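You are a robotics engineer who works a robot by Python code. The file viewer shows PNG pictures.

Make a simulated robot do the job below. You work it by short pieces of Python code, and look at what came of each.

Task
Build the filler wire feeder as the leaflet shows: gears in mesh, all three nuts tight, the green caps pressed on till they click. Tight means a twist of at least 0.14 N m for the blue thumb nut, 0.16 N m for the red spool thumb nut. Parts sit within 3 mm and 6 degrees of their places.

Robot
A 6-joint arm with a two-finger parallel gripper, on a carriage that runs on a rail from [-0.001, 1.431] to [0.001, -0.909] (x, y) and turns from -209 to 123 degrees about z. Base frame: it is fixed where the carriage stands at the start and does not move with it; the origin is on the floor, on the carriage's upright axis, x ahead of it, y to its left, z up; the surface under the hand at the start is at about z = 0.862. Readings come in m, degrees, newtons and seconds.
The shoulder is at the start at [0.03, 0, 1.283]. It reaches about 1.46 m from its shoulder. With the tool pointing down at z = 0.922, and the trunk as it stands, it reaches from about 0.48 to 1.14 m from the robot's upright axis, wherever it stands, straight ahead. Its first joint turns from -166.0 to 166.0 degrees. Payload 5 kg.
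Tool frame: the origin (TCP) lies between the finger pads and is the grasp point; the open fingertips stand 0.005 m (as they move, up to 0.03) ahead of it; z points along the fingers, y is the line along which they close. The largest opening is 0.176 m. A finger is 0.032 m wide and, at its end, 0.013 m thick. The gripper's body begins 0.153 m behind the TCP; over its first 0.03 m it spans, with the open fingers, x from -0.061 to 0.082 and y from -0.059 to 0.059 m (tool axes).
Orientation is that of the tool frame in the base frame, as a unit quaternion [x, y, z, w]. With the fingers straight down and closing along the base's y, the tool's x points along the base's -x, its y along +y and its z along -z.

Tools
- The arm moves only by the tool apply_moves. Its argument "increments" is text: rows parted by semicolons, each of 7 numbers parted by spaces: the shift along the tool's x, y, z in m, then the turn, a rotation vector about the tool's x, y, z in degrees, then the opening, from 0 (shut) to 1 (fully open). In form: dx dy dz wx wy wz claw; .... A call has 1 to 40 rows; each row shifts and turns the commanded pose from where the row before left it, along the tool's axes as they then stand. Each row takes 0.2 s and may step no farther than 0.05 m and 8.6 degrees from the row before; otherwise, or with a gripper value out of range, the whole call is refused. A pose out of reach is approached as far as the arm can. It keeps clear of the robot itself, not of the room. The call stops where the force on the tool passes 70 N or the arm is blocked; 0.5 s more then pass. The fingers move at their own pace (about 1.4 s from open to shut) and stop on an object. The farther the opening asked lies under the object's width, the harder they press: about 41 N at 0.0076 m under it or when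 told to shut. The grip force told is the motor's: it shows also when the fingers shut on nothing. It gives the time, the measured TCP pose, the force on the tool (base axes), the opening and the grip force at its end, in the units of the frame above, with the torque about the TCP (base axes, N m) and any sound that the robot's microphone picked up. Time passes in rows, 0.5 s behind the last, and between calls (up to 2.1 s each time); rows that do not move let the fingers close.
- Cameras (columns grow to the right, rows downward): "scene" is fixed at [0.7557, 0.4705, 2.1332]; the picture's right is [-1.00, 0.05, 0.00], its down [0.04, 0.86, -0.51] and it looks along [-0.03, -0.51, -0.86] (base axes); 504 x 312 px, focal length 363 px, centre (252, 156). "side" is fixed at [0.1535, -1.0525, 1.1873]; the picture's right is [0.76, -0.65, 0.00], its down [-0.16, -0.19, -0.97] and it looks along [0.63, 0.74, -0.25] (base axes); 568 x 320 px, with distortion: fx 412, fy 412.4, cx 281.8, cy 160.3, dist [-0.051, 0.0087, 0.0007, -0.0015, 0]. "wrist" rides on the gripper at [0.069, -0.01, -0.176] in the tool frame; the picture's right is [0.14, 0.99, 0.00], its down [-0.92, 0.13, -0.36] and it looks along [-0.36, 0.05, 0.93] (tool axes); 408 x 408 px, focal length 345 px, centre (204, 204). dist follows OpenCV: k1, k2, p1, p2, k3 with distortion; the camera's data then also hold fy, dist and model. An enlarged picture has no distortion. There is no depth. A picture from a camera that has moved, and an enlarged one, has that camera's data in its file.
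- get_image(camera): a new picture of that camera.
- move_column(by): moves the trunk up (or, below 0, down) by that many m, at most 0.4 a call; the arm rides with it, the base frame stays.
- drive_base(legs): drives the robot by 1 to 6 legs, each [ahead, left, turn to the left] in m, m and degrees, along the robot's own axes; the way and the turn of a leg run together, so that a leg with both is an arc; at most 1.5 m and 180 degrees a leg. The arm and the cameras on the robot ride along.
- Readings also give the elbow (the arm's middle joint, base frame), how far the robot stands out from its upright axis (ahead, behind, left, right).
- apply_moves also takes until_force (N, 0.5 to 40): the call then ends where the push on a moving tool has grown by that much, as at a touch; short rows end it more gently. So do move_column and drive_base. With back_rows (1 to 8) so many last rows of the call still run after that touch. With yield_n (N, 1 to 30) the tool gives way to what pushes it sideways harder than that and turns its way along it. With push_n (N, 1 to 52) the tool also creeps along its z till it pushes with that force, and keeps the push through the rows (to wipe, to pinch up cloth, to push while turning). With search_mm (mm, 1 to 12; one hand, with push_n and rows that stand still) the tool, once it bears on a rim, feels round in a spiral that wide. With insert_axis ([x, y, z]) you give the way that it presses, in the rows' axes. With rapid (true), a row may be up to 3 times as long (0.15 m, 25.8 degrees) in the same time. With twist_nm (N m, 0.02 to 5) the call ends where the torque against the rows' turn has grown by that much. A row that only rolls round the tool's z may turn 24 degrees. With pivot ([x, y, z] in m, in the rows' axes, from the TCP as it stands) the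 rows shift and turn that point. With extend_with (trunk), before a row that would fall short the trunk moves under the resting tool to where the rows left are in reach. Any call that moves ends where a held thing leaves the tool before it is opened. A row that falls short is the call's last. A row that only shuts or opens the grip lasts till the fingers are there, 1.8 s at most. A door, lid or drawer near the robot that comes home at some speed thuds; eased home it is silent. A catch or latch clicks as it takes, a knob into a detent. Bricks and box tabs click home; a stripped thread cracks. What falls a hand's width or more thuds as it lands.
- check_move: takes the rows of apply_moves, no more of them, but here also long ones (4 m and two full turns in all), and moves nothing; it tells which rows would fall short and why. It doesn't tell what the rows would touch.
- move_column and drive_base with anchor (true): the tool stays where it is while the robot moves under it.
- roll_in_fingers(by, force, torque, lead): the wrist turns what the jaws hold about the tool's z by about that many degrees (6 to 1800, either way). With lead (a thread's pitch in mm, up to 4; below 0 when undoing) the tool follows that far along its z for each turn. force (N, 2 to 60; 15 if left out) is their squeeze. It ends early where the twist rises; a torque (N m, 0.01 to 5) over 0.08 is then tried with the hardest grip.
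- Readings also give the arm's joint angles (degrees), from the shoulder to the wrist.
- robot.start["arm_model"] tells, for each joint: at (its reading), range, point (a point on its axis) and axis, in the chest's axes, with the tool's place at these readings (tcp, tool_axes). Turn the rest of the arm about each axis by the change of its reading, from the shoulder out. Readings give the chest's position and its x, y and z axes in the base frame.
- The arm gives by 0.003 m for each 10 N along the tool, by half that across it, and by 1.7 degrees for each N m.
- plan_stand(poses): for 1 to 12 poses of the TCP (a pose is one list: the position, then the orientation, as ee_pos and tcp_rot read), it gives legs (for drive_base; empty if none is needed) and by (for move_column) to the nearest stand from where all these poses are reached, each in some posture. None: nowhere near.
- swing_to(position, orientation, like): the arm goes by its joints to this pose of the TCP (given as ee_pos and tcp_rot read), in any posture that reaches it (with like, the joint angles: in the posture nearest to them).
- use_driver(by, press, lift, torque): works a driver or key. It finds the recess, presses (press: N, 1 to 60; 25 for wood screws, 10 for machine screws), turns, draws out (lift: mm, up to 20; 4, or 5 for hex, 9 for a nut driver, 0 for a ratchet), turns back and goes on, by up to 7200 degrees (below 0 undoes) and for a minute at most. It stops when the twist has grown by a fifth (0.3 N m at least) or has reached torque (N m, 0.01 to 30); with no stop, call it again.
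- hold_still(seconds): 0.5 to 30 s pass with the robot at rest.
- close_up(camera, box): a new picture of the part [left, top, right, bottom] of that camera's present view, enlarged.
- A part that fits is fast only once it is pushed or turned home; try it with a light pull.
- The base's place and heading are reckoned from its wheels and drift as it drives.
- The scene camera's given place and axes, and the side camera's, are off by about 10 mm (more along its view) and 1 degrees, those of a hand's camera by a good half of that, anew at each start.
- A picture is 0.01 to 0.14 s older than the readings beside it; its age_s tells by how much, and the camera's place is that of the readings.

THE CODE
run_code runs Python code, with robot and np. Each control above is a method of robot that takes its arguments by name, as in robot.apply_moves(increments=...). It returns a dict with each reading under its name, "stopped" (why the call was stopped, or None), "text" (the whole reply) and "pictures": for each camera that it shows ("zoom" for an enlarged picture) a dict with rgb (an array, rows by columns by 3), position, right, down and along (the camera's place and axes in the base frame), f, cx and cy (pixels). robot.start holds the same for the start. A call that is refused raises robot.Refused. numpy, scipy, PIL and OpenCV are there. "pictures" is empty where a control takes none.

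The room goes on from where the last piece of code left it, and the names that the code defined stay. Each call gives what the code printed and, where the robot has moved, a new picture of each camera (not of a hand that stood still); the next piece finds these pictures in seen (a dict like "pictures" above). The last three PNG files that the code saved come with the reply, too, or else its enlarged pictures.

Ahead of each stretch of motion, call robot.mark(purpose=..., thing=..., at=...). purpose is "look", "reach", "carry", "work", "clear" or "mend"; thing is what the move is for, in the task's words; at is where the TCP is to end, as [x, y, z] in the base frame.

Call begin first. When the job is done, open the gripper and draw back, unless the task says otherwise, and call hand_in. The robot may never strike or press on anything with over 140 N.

Request:
begin()

```text
The code runs in /workdir/runs/start0.
time_s: 0.0
ee_pos: [0.5851, -0.4795, 1.1363]
tcp_rot: [-0.001, 1.0, 0.0, 0.0]
force: [0.0, 0.3, 0.1]
wrist_torque: [0.02, -0.01, 0.0]
width: 0.176
grasp_force: 0.1
joint angles: [40.8, 33.5, 0.0, 106.4, 0.0, 40.1, -40.8]
elbow: [0.3305, -0.2568, 1.7994]
trunk travel left (down, up): [-0.25, 0.1]
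robot x, y, heading: [0.0014, -0.0011, -0.1]
stands out: [0.658, 0.247, 1.661, 1.139]
chest position: [-0.0002, -0.0009, 1.2827]
chest axes: [[1.0, 0.0, 0.0], [0.0, 1.0, 0.0], [0.0, 0.0, 1.0]]
at 0 s; pictures: scene, wrist, side
```

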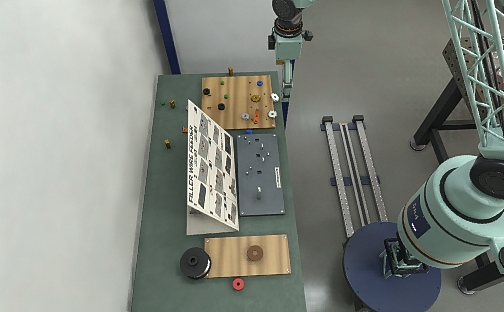

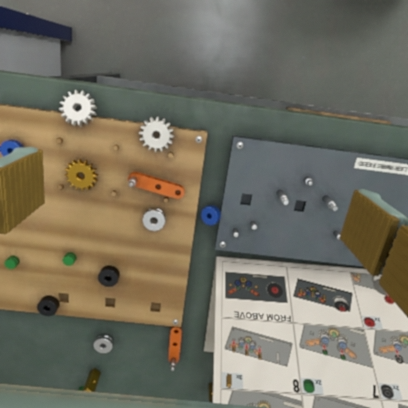

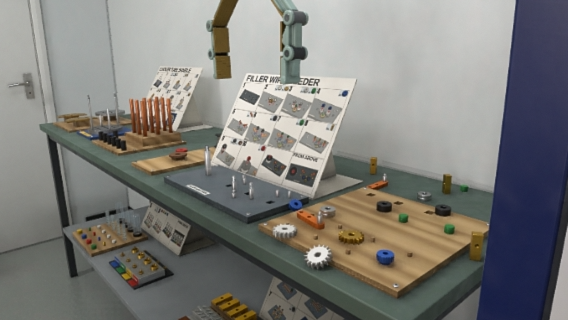

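```python
print(robot.start.keys())
for k,v in robot.start.items():
    if k not in('pictures','text'): print(k,v)
for c,p in robot.start['pictures'].items():
    print(c,{k:v for k,v in p.items() if k!='rgb'})
from PIL import Image
r=robot.close_up(camera='side',box=[200,60,370,210])
print(r['text']); print({k:v for k,v in r['pictures']['zoom'].items() if k!='rgb'}); print(r['pictures']['zoom']['rgb'].shape)
```

```text
dict_keys(['stopped', 'text', 'time_s', 'ee_pos', 'tcp_rot', 'force', 'wrist_torque', 'width', 'grasp_force', 'joint angles', 'elbow', 'trunk travel left (down, up)', 'robot x, y, heading', 'stands out', 'chest position', 'chest axes', 'pictures', 'arm_model'])
stopped None
time_s 0.0
ee_pos [0.5851, -0.4795, 1.1363]
tcp_rot [-0.001, 1.0, 0.0, 0.0]
force [0.0, 0.3, 0.1]
wrist_torque [0.02, -0.01, 0.0]
width 0.176
grasp_force 0.1
joint angles [40.8, 33.5, 0.0, 106.4, 0.0, 40.1, -40.8]
elbow [0.3305, -0.2568, 1.7994]
trunk travel left (down, up) [-0.25, 0.1]
robot x, y, heading [0.0014, -0.0011, -0.1]
stands out [0.658, 0.247, 1.661, 1.139]
chest position [-0.0002, -0.0009, 1.2827]
chest axes [[1.0, 0.0, 0.0], [0.0, 1.0, 0.0], [0.0, 0.0, 1.0]]
arm_model {'at': [40.82, 33.5, 0.0, 106.37, 0.0, 40.13, -40.81], 'range': [[-164.0, 164.0], [-84.0, 118.0], [0.0, 0.0], [2.0, 147.0], [-164.0, 164.0], [-115.0, 115.0], [-172.0, 172.0]], 'point': [[0.03, 0.0, -0.178], [0.03, 0.0, 0.0], [0.1114, -0.0703, 0.1625], [0.3297, -0.2589, 0.5169], [0.4292, -0.3448, 0.4308], [0.5852, -0.4795, 0.1862], [0.5852, -0.4795, 0.1162]], 'axis': [[0.0, 0.0, -1.0], [0.6537, 0.7568, 0.0], [0.0, 0.0, 0.0], [0.6537, 0.7568, 0.0], [0.4877, -0.4213, -0.7646], [0.6536, 0.7568, 0.0], [0.0, 0.0, -1.0]], 'slides': [False, False, False, False, False, False, False], 'tcp': [0.5852, -0.4796, -0.1468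], 'tool_axes': [[-1.0, 0.0, 0.0], [0.0, 1.0, 0.0], [0.0, 0.0, -1.0]]}
scene {'position': array([0.7557, 0.4705, 2.1332]), 'right': array([-0.9987,  0.0518,  0.    ]), 'down': array([ 0.0445,  0.8579, -0.512 ]), 'along': array([-0.0265, -0.5113, -0.859 ]), 'f': 362.8, 'cx': 252.0, 'cy': 156.0, 'age_s': 0.052}
wrist {'position': array([ 0.515 , -0.4879,  1.3122]), 'right': array([-1.388e-01,  9.903e-01,  7.000e-04]), 'down': array([0.9232, 0.1292, 0.3619]), 'along': array([ 0.3583,  0.0508, -0.9322]), 'f': 344.7, 'cx': 204.0, 'cy': 204.0, 'age_s': 0.045}
side {'position': array([ 0.1535, -1.0525,  1.1873]), 'right': array([ 0.7587, -0.6514,  0.    ]), 'down': array([-0.1615, -0.1881, -0.9688]), 'along': array([ 0.6311,  0.7351, -0.2479]), 'f': 412.0, 'cx': 281.8, 'cy': 160.3, 'fy': 412.4, 'dist': array([-0.051 ,  0.0087,  0.0007, -0.0015,  0.    ]), 'model': 'radial', 'age_s': 0.051}
2.12 times; it has an f, cx and cy of its own
{'position': array([ 0.1535, -1.0525,  1.1873]), 'right': array([ 0.7587, -0.6514,  0.    ]), 'down': array([-0.1615, -0.1881, -0.9688]), 'along': array([ 0.6311,  0.7351, -0.2479]), 'f': 872.7, 'cx': 276.8, 'cy': 213.5, 'age_s': 0.051}
(319, 568, 3)
at 0 s; pictures: 002_zoom.png
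```

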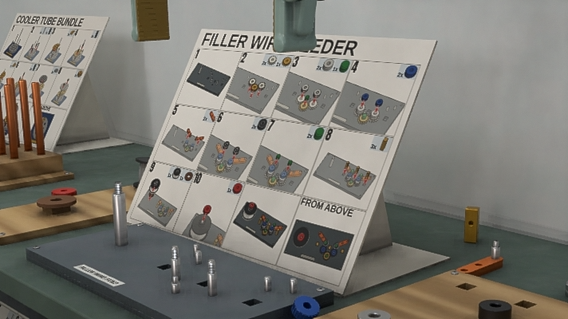

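```python
import os
def zoom(cam,box,name=None,scale=1):
    r=robot.close_up(camera=cam,box=box)
    p=r['pictures']['zoom']
    if name:
        im=Image.fromarray(p['rgb'])
        if scale!=1: im=im.resize((int(im.width*scale),int(im.height*scale)),Image.LANCZOS)
        im.save(name)
    return p
a=zoom('side',[235,78,305,120],'a.png',2)
b=zoom('side',[285,85,355,127],'b.png',2)
c=zoom('side',[215,110,295,156],'c.png',2)
print(a['f'],b['f'],c['f'])
```

```text
3118.7 3106.3 2851.7
at 0 s; pictures: a.png, b.png, c.png
```

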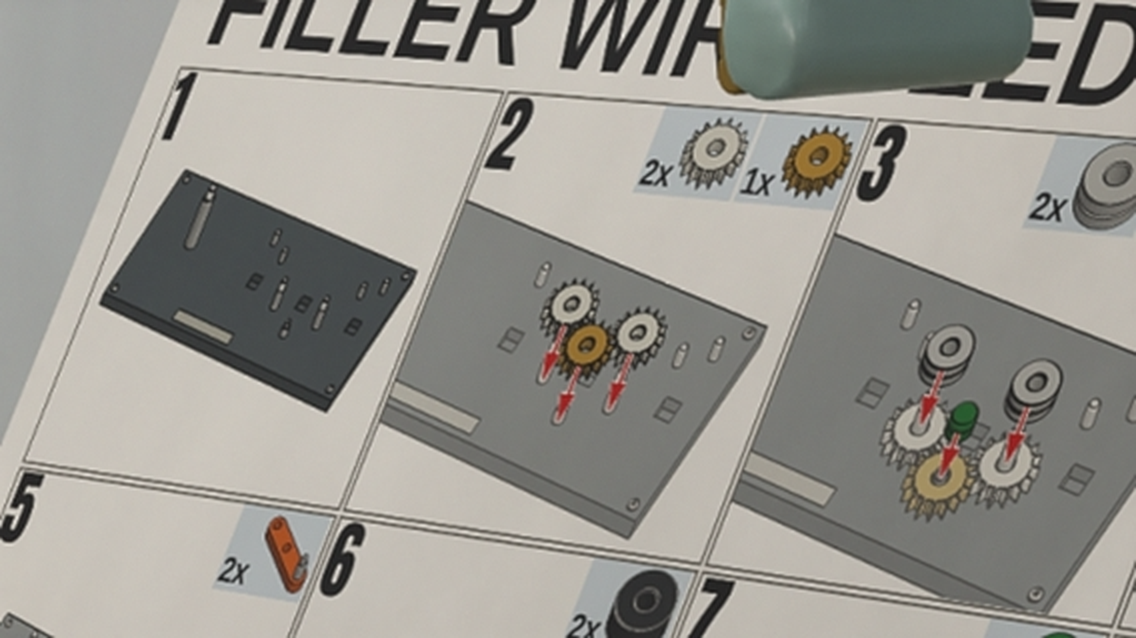

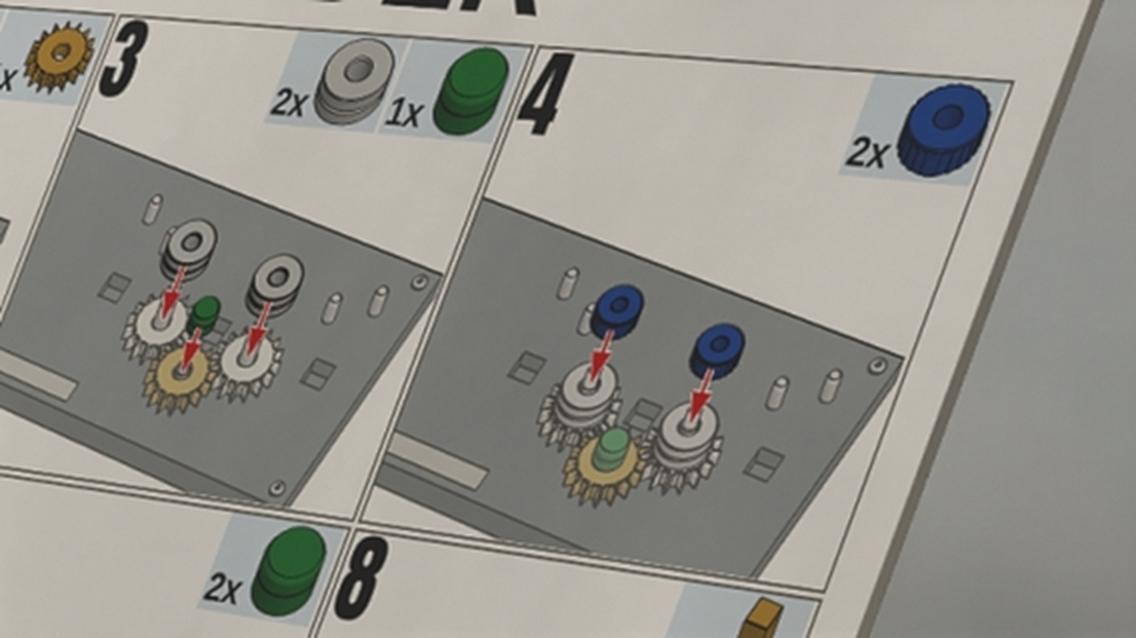

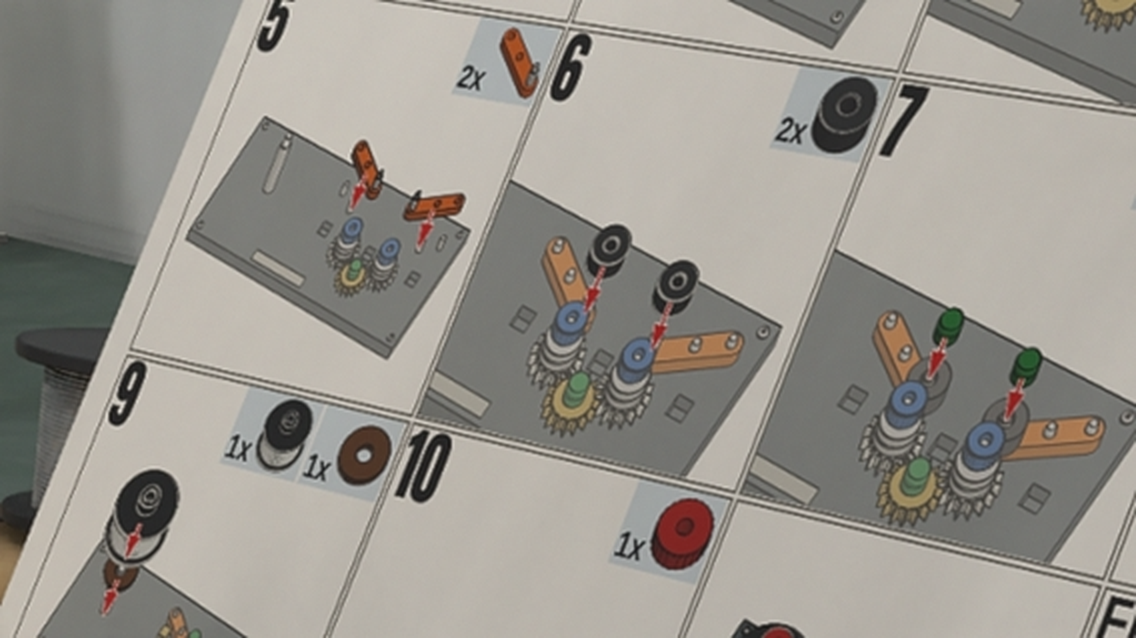

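```python
a=zoom('side',[275,115,345,157],'a.png',2)
b=zoom('side',[208,135,278,177],'b.png',2)
c=zoom('side',[258,150,334,196],'c.png',2)
```

```text
at 0 s; pictures: a.png, b.png, c.png
```

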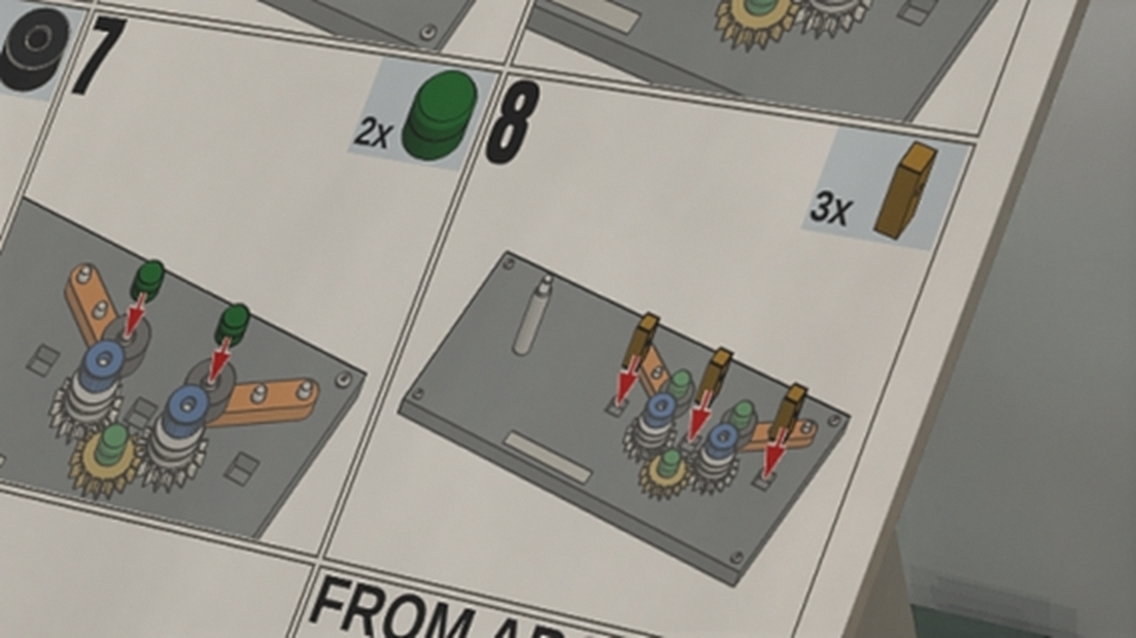

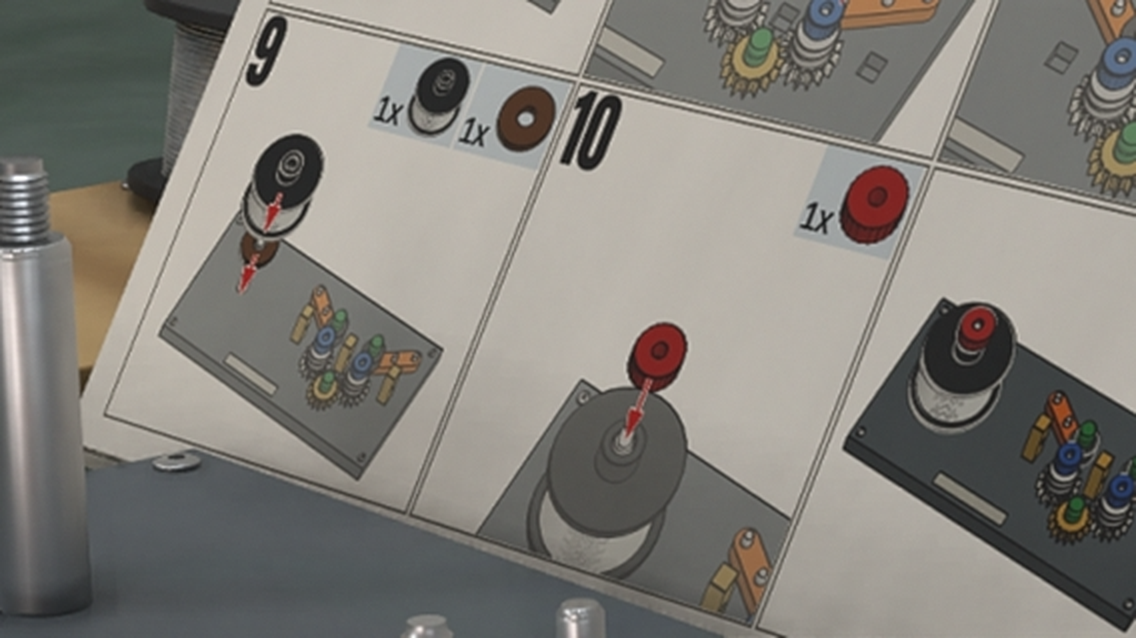

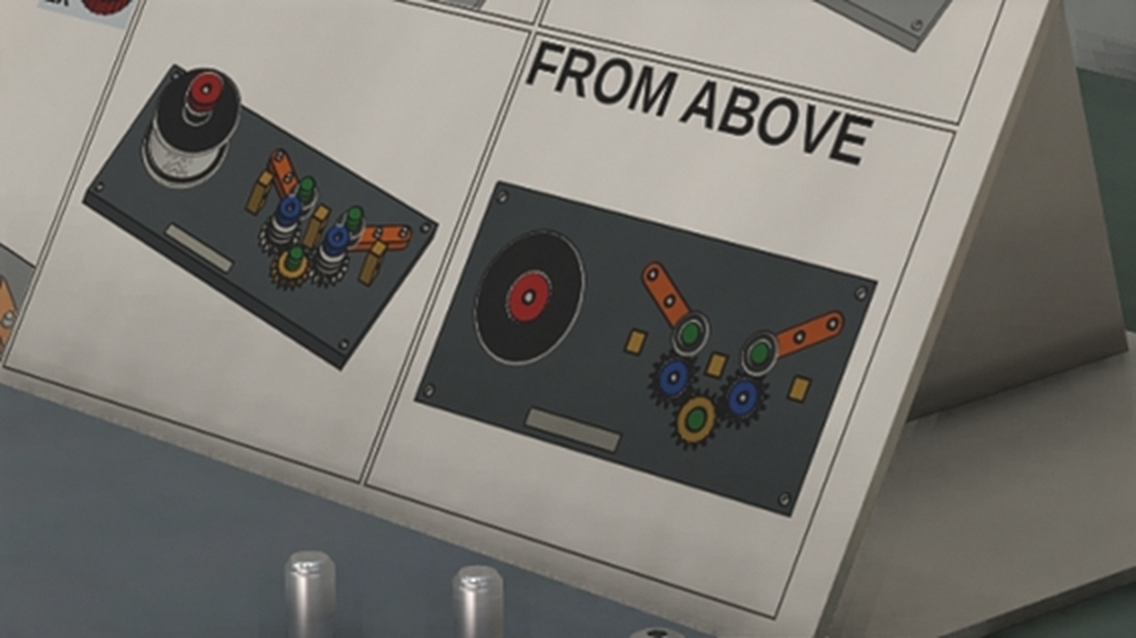

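```python
a=zoom('side',[250,185,400,275],'a.png',2)
b=zoom('side',[350,150,500,240],'b.png',2)
c=zoom('side',[160,140,310,230],'c.png',2)
```

```text
at 0 s; pictures: a.png, b.png, c.png
```

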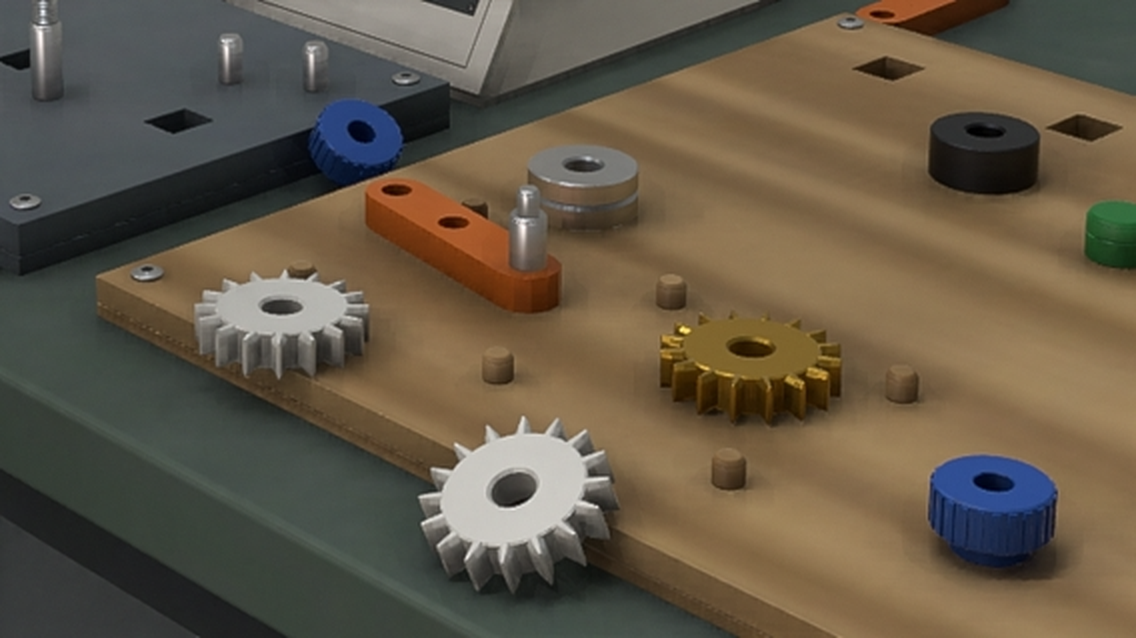

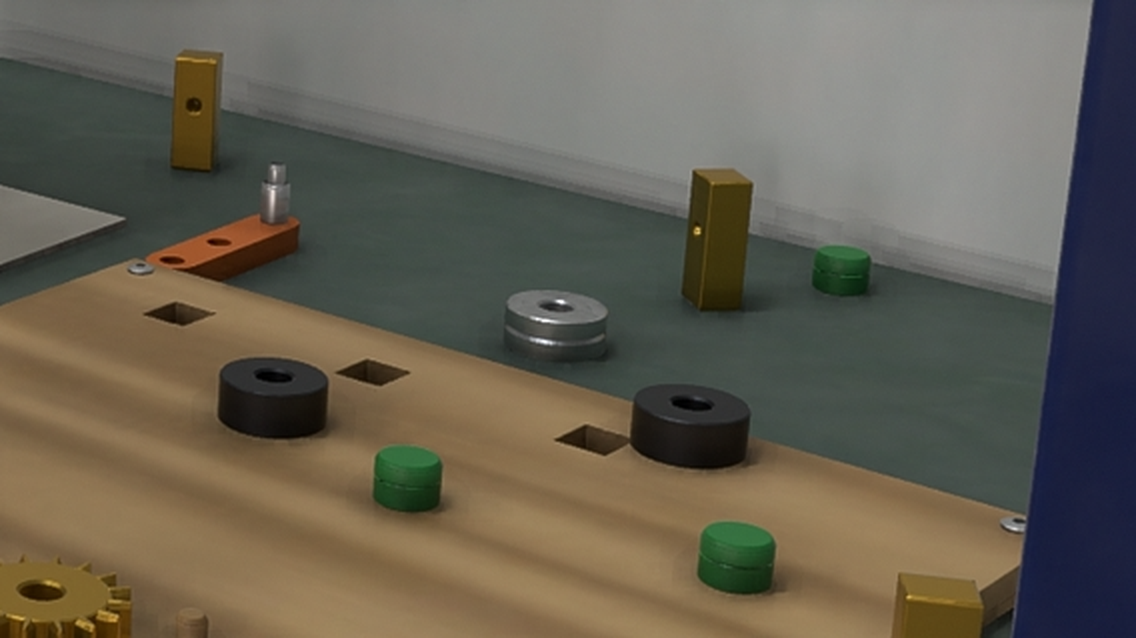

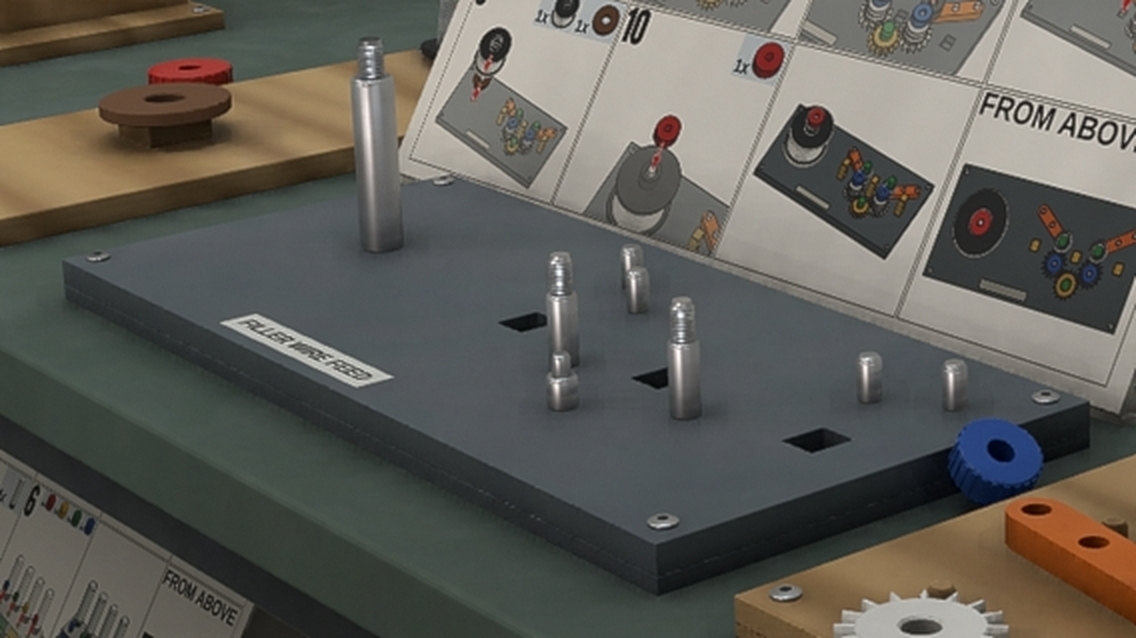

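```python
a=zoom('scene',[150,62,295,152],'a.png',2.4)
b=zoom('scene',[165,130,310,220],'b.png',2.4)
c=zoom('scene',[165,215,310,305],'c.png',2.4)
```

```text
at 0 s; pictures: a.png, b.png, c.png
```

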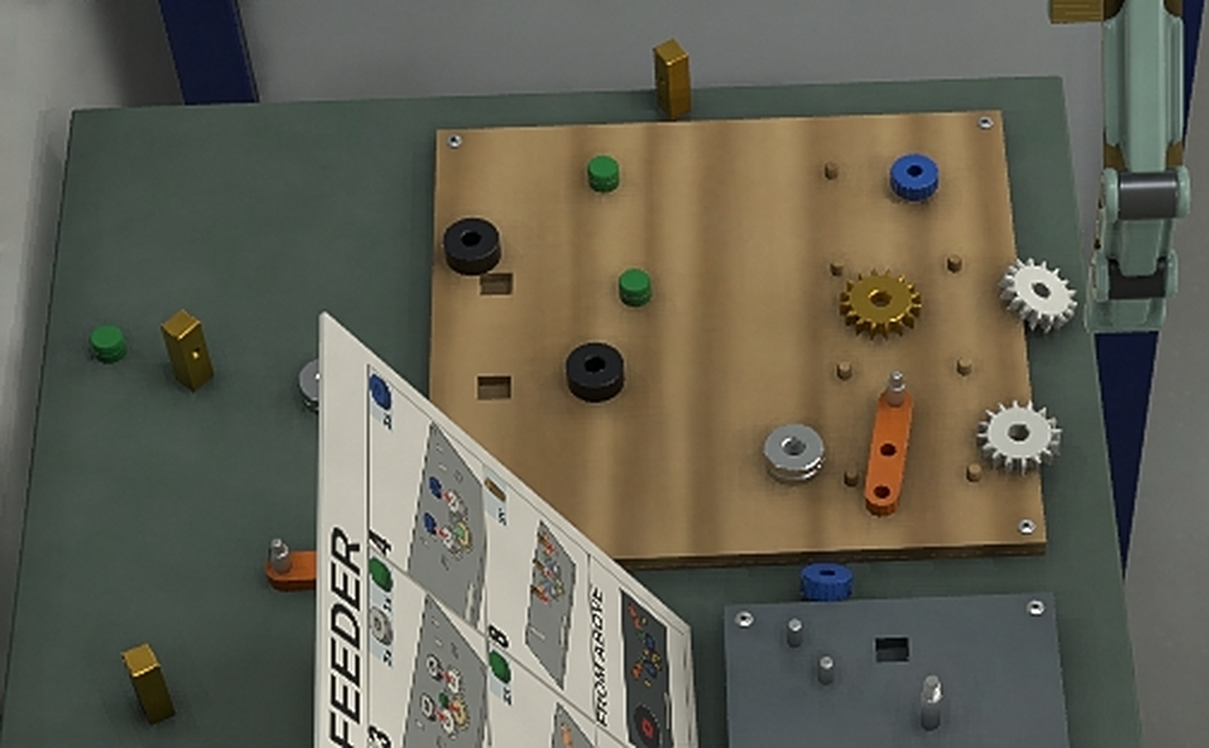

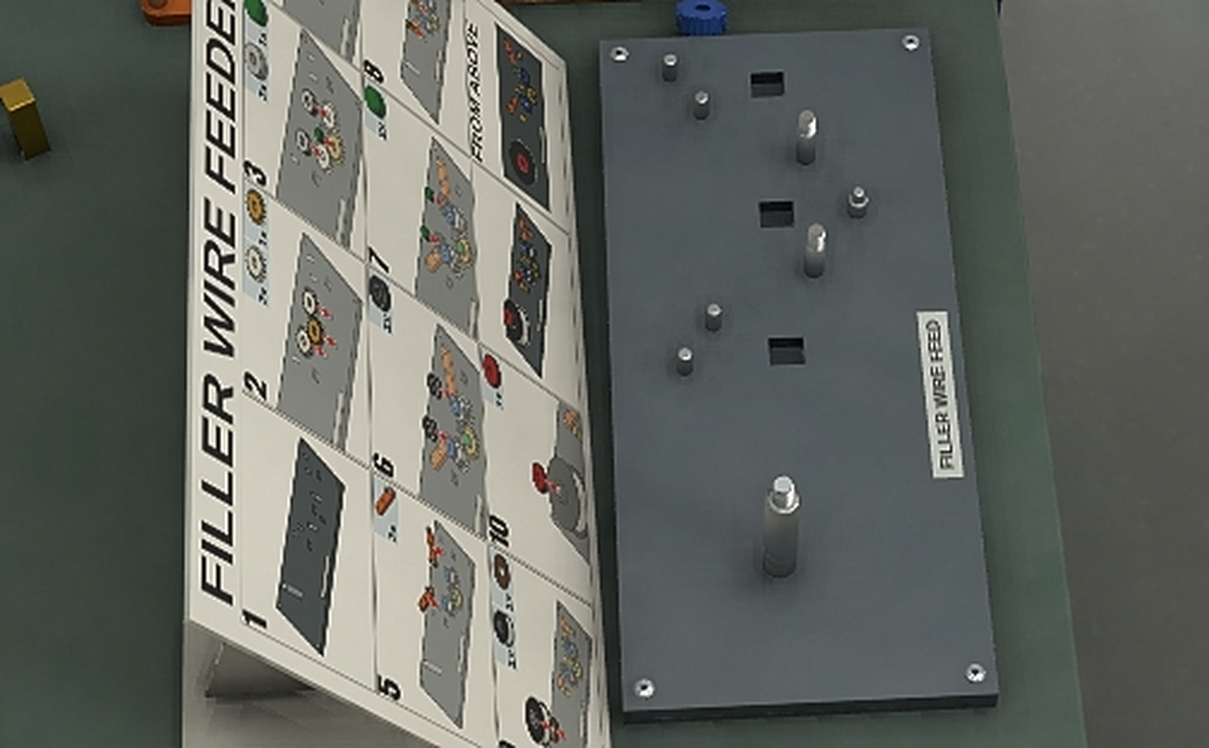

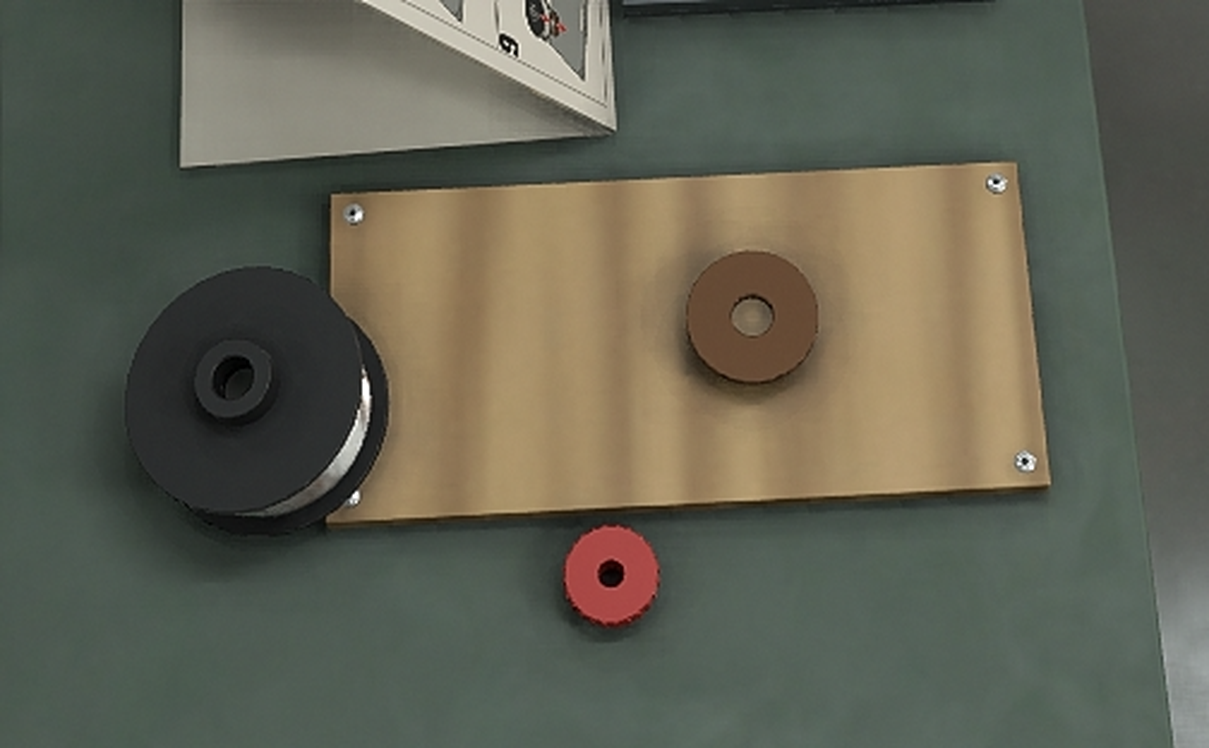

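```python
a=zoom('wrist',[40,80,210,250],'a.png',2.5)
b=zoom('wrist',[190,120,360,290],'b.png',2.5)
c=zoom('wrist',[0,210,198,408],'c.png',2.5)
print(a['rgb'].shape,a['f'])
```

```text
(408, 408, 3) 827.3
at 0 s; pictures: a.png, b.png, c.png
```

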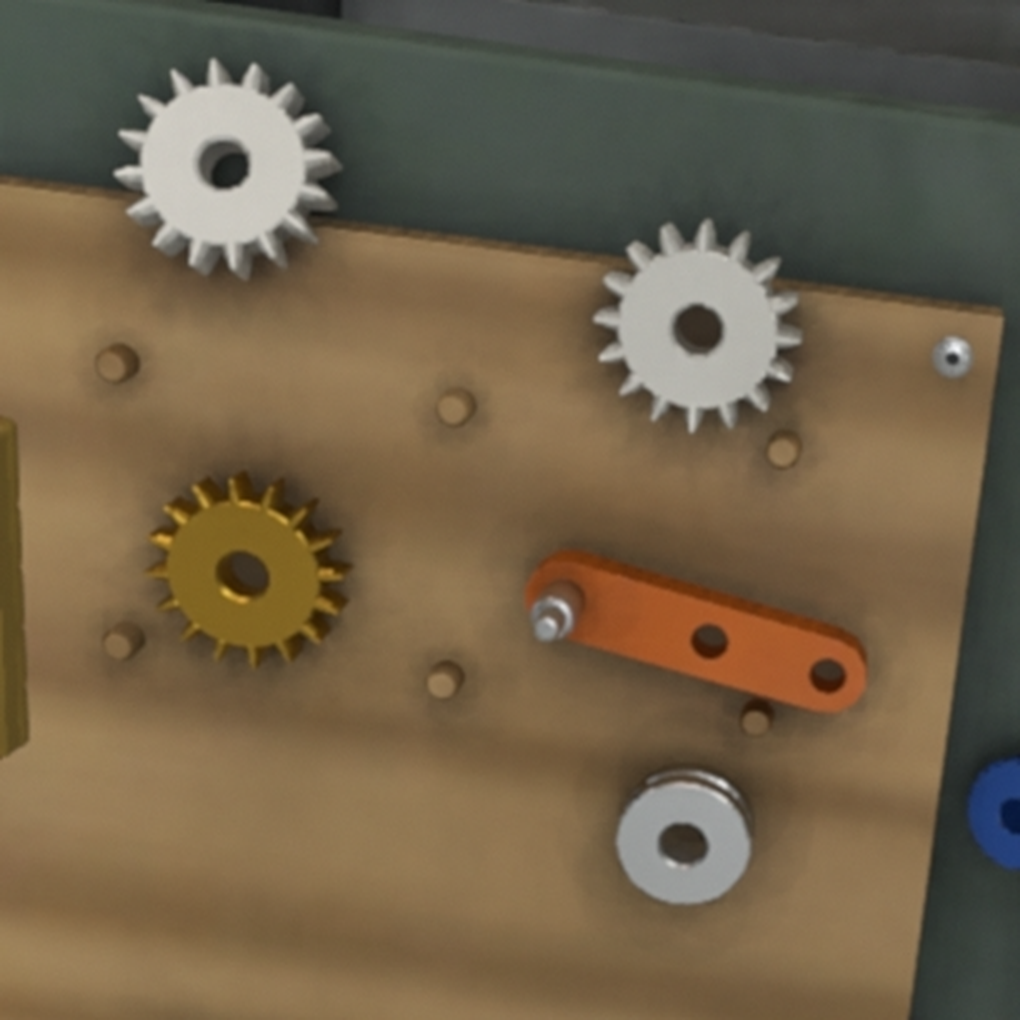

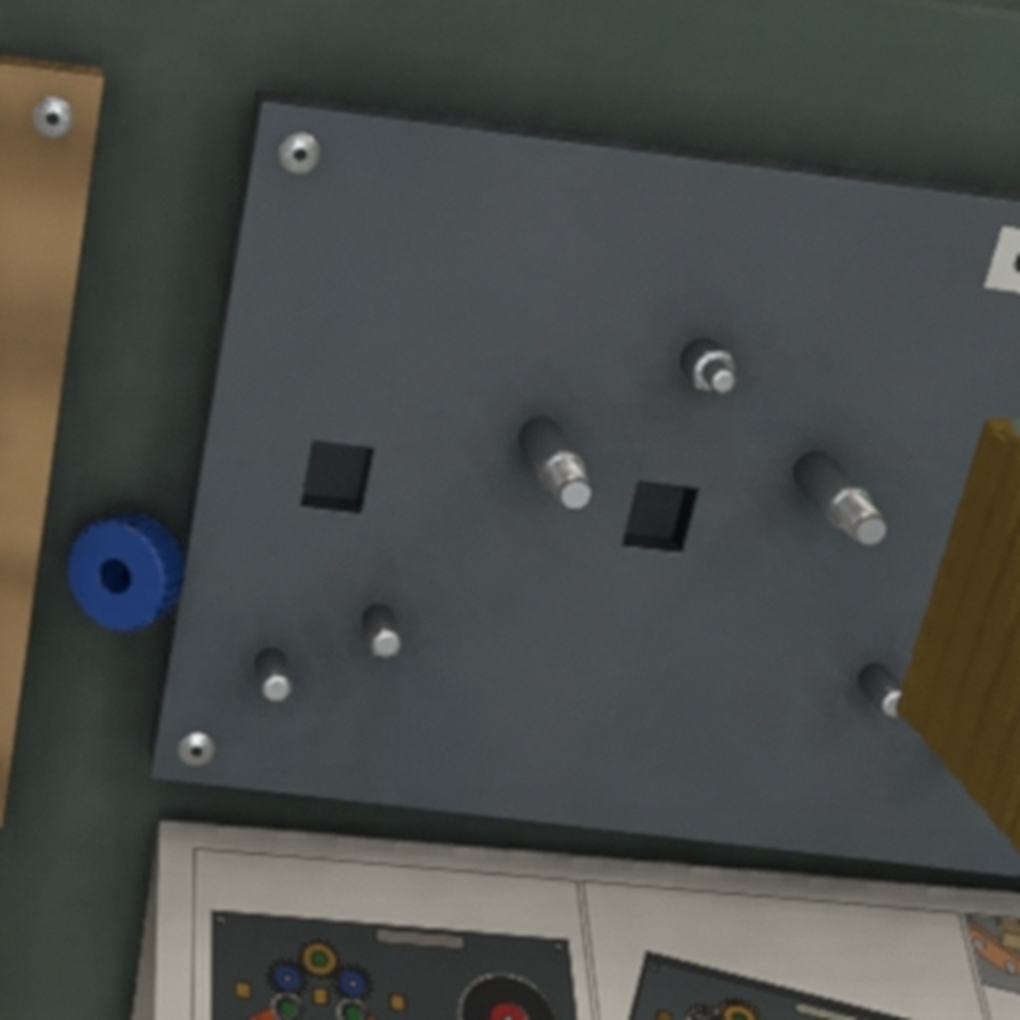

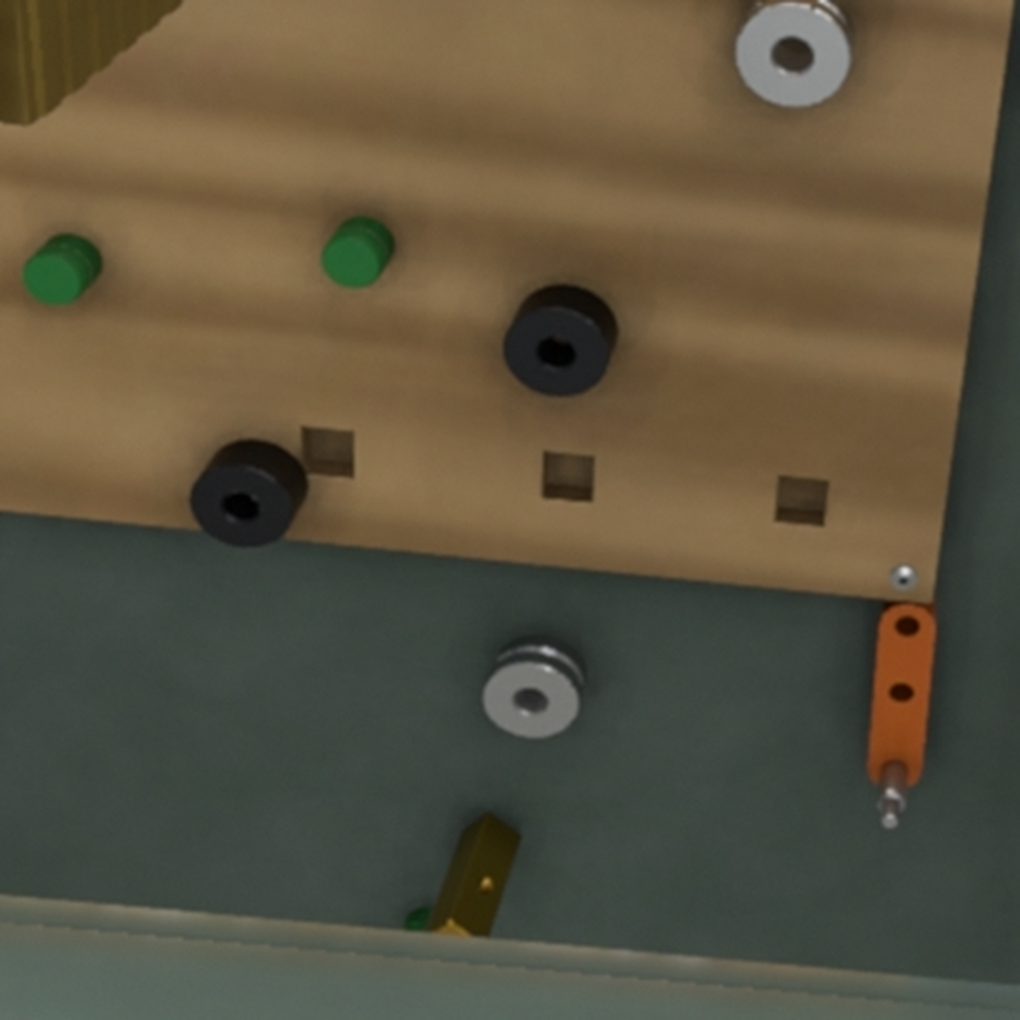

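```python
import time, cv2, pickle
from scipy.spatial.transform import Rotation as Rot
from scipy.optimize import least_squares
np.set_printoptions(precision=4,suppress=True,linewidth=170)
SZ={'scene':(504,312),'side':(568,320),'wrist':(408,408)}
BASE={'scene':(362.8,252.,156.),'side':(412.0,281.8,160.3),'wrist':(344.7,204.,204.)}
t=time.time(); p=zoom('wrist',[68,68,136,136]); print(time.time()-t,{k:v for k,v in p.items() if k!='rgb'})
t=time.time(); p=zoom('scene',[168,104,252,156]); print(time.time()-t,{k:v for k,v in p.items() if k!='rgb'})
t=time.time(); p=zoom('side',[300,200,395,253],'a.png'); print(time.time()-t,{k:v for k,v in p.items() if k!='rgb'},p['rgb'].shape)
r=robot.get_image(camera='wrist'); print(r['text'])
print(os.listdir('.'), os.cpu_count())
```

```text
0.2990279197692871 {'position': array([ 0.515 , -0.4879,  1.3122]), 'right': array([-0.1388,  0.9903,  0.0007]), 'down': array([0.9232, 0.1292, 0.3619]), 'along': array([ 0.3583,  0.0508, -0.9322]), 'f': 2068.3, 'cx': 816.0, 'cy': 816.0, 'age_s': 0.045}
0.30617761611938477 {'position': array([0.7557, 0.4705, 2.1332]), 'right': array([-0.9987,  0.0518,  0.    ]), 'down': array([ 0.0445,  0.8579, -0.512 ]), 'along': array([-0.0265, -0.5113, -0.859 ]), 'f': 2176.5, 'cx': 504.0, 'cy': 312.0, 'age_s': 0.052}
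0.43529844284057617 {'position': array([ 0.1535, -1.0525,  1.1873]), 'right': array([ 0.7587, -0.6514,  0.    ]), 'down': array([-0.1615, -0.1881, -0.9688]), 'along': array([ 0.6311,  0.7351, -0.2479]), 'f': 2442.3, 'cx': -108.1, 'cy': -234.6, 'age_s': 0.051} (319, 568, 3)
taken
['now.json', '.link', '.new', 'a.png', '.mark', 'c.png', '.shown', 'printed.txt', 'pics', 'b.png'] 2
at 0 s; pictures: a.png
```

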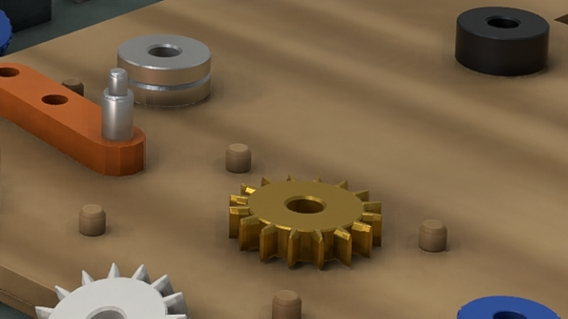

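```python
from PIL import ImageDraw
STATE={'last':robot.start}
def pose_of(r):
    return np.array(r['ee_pos'],float), Rot.from_quat(r['tcp_rot'])
class View:
    pass
def mosaic(cam,box=None,k=6):
    W,H=SZ[cam]; f0,cx0,cy0=BASE[cam]
    if box is None: box=[0,0,W,H]
    tw,th=W/k,H/k
    l,t,r_,b=box
    l=max(0,l);t=max(0,t);r_=min(W,r_);b=min(H,b)
    nx=int(np.ceil((r_-l)/(tw-2)-1e-6)); ny=int(np.ceil((b-t)/(th-2)-1e-6))
    if r_-l<=tw: nx=1
    if b-t<=th: ny=1
    xs=np.linspace(l,r_-tw,nx) if nx>1 else [np.clip((l+r_-tw)/2,0,W-tw)]
    ys=np.linspace(t,b-th,ny) if ny>1 else [np.clip((t+b-th)/2,0,H-th)]
    v=View(); v.cam=cam; v.k=k; v.f=f0*k; v.cx=cx0*k; v.cy=cy0*k
    v.rgb=np.zeros((H*k,W*k,3),np.uint8); wt=np.zeros((H*k,W*k),np.float32)
    for y in ys:
        for x in xs:
            x=round(x);y=round(y)
            p=robot.close_up(camera=cam,box=[x,y,min(W,x+tw),min(H,y+th)])['pictures']['zoom']
            s=v.f/p['f']
            if abs(s-1)<2e-4: s=1.0
            M=np.array([[s,0,v.cx-s*p['cx']+0.5*s-0.5],[0,s,v.cy-s*p['cy']+0.5*s-0.5]])
            h,w=p['rgb'].shape[:2]
            yy,xx=np.mgrid[0:h,0:w]; m=np.minimum(np.minimum(xx+1,w-xx),np.minimum(yy+1,h-yy)).astype(np.float32)
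            im=cv2.warpAffine(p['rgb'],M,(W*k,H*k),flags=cv2.INTER_CUBIC,borderMode=cv2.BORDER_REPLICATE)
            m=cv2.warpAffine(m,M,(W*k,H*k))
            u=m>wt; v.rgb[u]=im[u]; wt[u]=m[u]
    v.pos=np.array(p['position']); v.R=np.array([p['right'],p['down'],p['along']]).T
    u,_,vt=np.linalg.svd(v.R); v.R=u@vt
    v.tp,v.tR=pose_of(STATE['last'])
    return v
def show(v,box,name='a.png',scale=None,marks=None,grid=True,gain=1.0):
    l,t,r,b=[int(round(x)) for x in box]
    im=Image.fromarray(np.clip(v.rgb.astype(np.float32)*gain,0,255).astype(np.uint8) if gain!=1 else v.rgb).crop((l,t,r,b))
    if scale is None: scale=min(1200/(r-l),1000/(b-t))
    im=im.resize((int((r-l)*scale),int((b-t)*scale)),Image.BICUBIC)
    d=ImageDraw.Draw(im)
    if grid:
        st=[s for s in (10,20,50,100,200,500) if s*scale>=70][0]
        for x in range((l//st+1)*st,r,st):
            d.line([((x-l)*scale,0),((x-l)*scale,8)],fill=(255,255,0)); d.text(((x-l)*scale+2,8),str(x),fill=(255,255,0))
        for y in range((t//st+1)*st,b,st):
            d.line([(0,(y-t)*scale),(8,(y-t)*scale)],fill=(255,255,0)); d.text((10,(y-t)*scale-5),str(y),fill=(255,255,0))
    if marks is not None:
        for m in marks:
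            m=np.asarray(m,float).reshape(-1,2)
            for x,y in m:
                X,Y=(x-l)*scale,(y-t)*scale
                if len(m)>8: d.ellipse([X-0.7,Y-0.7,X+0.7,Y+0.7],fill=(255,0,255))
                else:
                    d.line([(X-4,Y),(X+4,Y)],fill=(255,0,0)); d.line([(X,Y-4),(X,Y+4)],fill=(255,0,0))
    if name: im.save(name)
    return im
t=time.time()
V={}
V['w0']=mosaic('wrist')
V['sc0']=mosaic('scene',[140,55,310,305])
V['sd0']=mosaic('side',[130,60,500,310])
print(time.time()-t)
show(V['w0'],[0,400,2448,2448],'a.png'); show(V['sc0'],[840,330,1860,1830],'b.png'); show(V['sd0'],[780,660,3000,1860],'c.png')
```

```text
44.91321420669556
at 0 s; pictures: a.png, b.png, c.png
```

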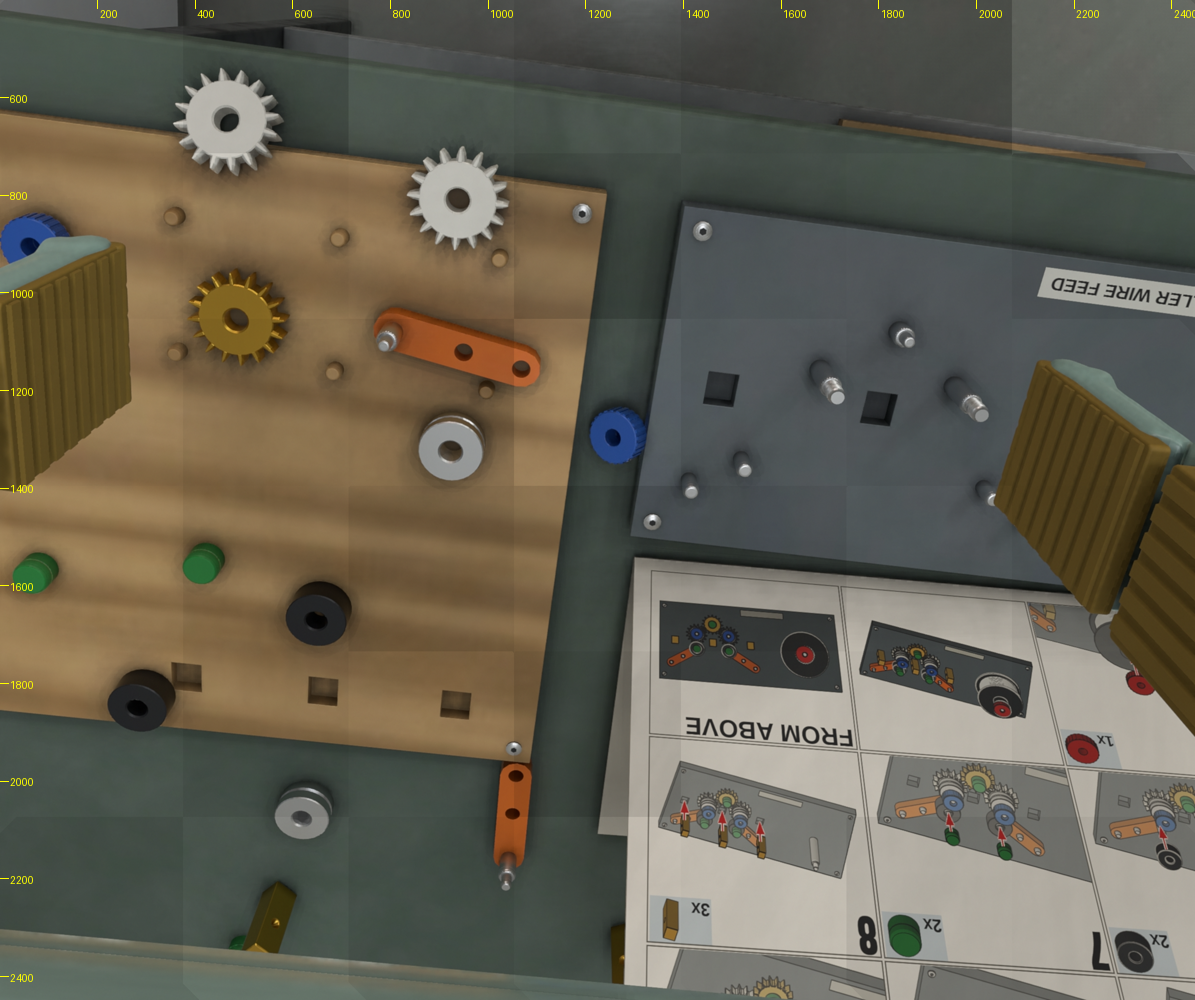

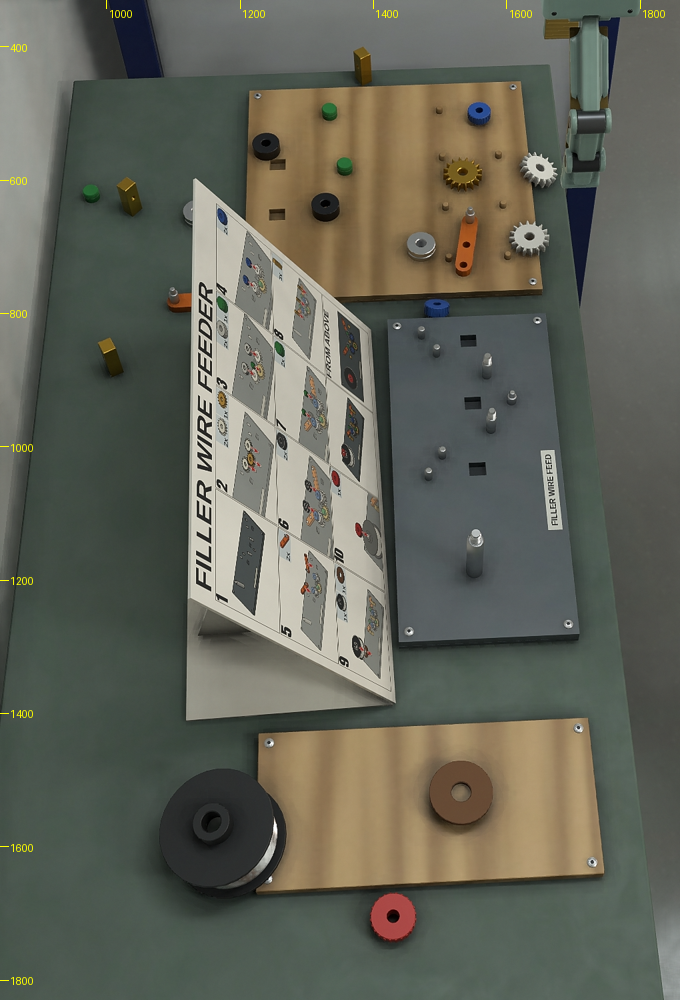

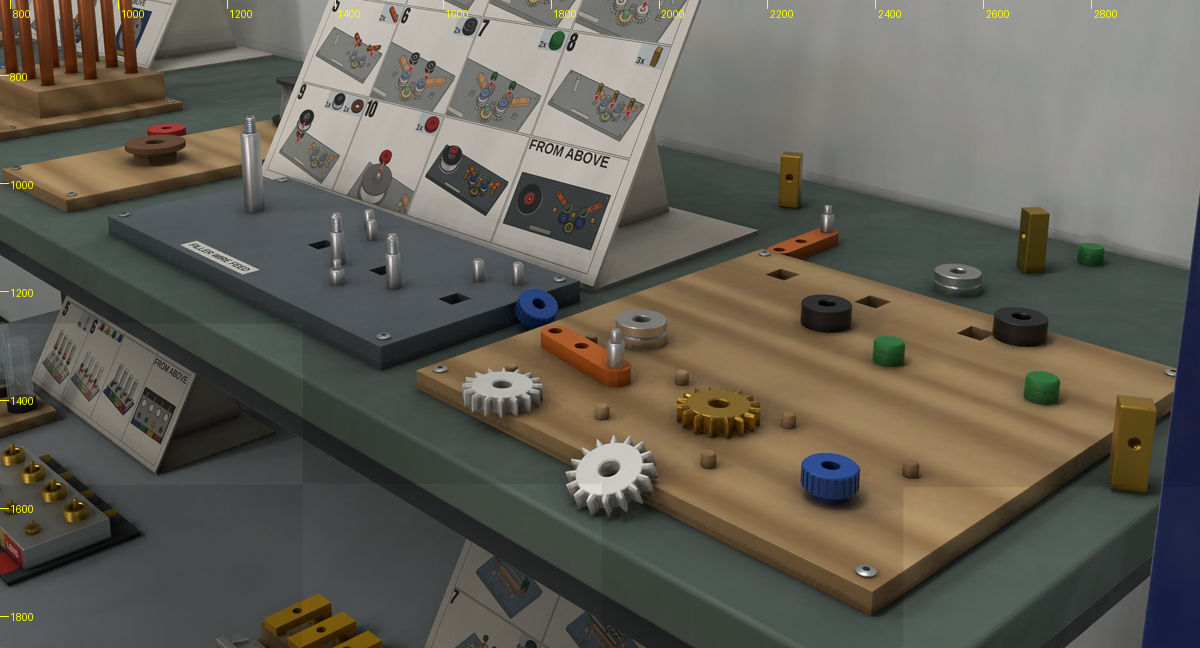

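```python
def montage(items,name='a.png',half=24,sc=4,cols=6,gain=1.0):
    # items: (label, view key, (x,y))
    n=len(items); rows=(n+cols-1)//cols; S=2*half*sc
    out=Image.new('RGB',(cols*S,rows*S))
    for i,(lab,vk,xy) in enumerate(items):
        x,y=xy; l=int(round(x))-half; t=int(round(y))-half
        im=show(V[vk],[l,t,l+2*half,t+2*half],None,sc,marks=[[x,y]],grid=False,gain=gain)
        d=ImageDraw.Draw(im); d.text((2,2),f'{lab} {vk} {x:.1f},{y:.1f}',fill=(255,255,0))
        out.paste(im,((i%cols)*S,(i//cols)*S))
    out.save(name)
def dark_centre(vk,xy,r=6,it=4):
    g=V[vk].rgb
    x,y=xy
    for _ in range(it):
        l=int(x)-r-2;t=int(y)-r-2
        a=g[t:t+2*r+5,l:l+2*r+5].astype(float).mean(2)
        yy,xx=np.mgrid[0:a.shape[0],0:a.shape[1]]; xx=xx+l+.5; yy=yy+t+.5
        m=(xx-x)**2+(yy-y)**2<r*r
        lo=a[m].min(); hi=np.percentile(a[m],70)
        w=np.clip((lo+hi)/2-a,0,None)*m
        if w.sum()==0: break
        x=(w*xx).sum()/w.sum(); y=(w*yy).sum()/w.sum()
    return (x,y)
OBS={}
raw={'P1':{'w0':(1438,873),'sc0':(1646,811),'sd0':(1490,1281)},
'P2':{'w0':(1336,1469),'sc0':(1435,818),'sd0':(1815,1175)},
'P3':{'sc0':(1693,1265),'sd0':(1010,1055)},
'P4':{'sc0':(1454,1276),'sd0':(1302,991)},
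'T1':{'w0':(1192,837),'sc0':(1639,752),'sd0':(1594,1342)},
'T2':{'w0':(1052,1933),'sd0':(2194,1127)},
'T3':{'sc0':(1610,460),'sd0':(2383,1715)},
'T4':{'sc0':(1227,474),'sd0':(2948,1347)},
'U1':{'sc0':(1708,1422),'sd0':(913,1019)},
'U2':{'sc0':(1729,1623),'sd0':(808,974)},
}
items=[]
for n,d in raw.items():
    for vk,xy in d.items():
        xy=dark_centre(vk,xy,r={'w0':10,'sc0':4,'sd0':4}[vk]); OBS.setdefault(n,{})[vk]=xy; items.append((n,vk,xy))
montage(items)
```

```text
at 0 s; pictures: a.png
```

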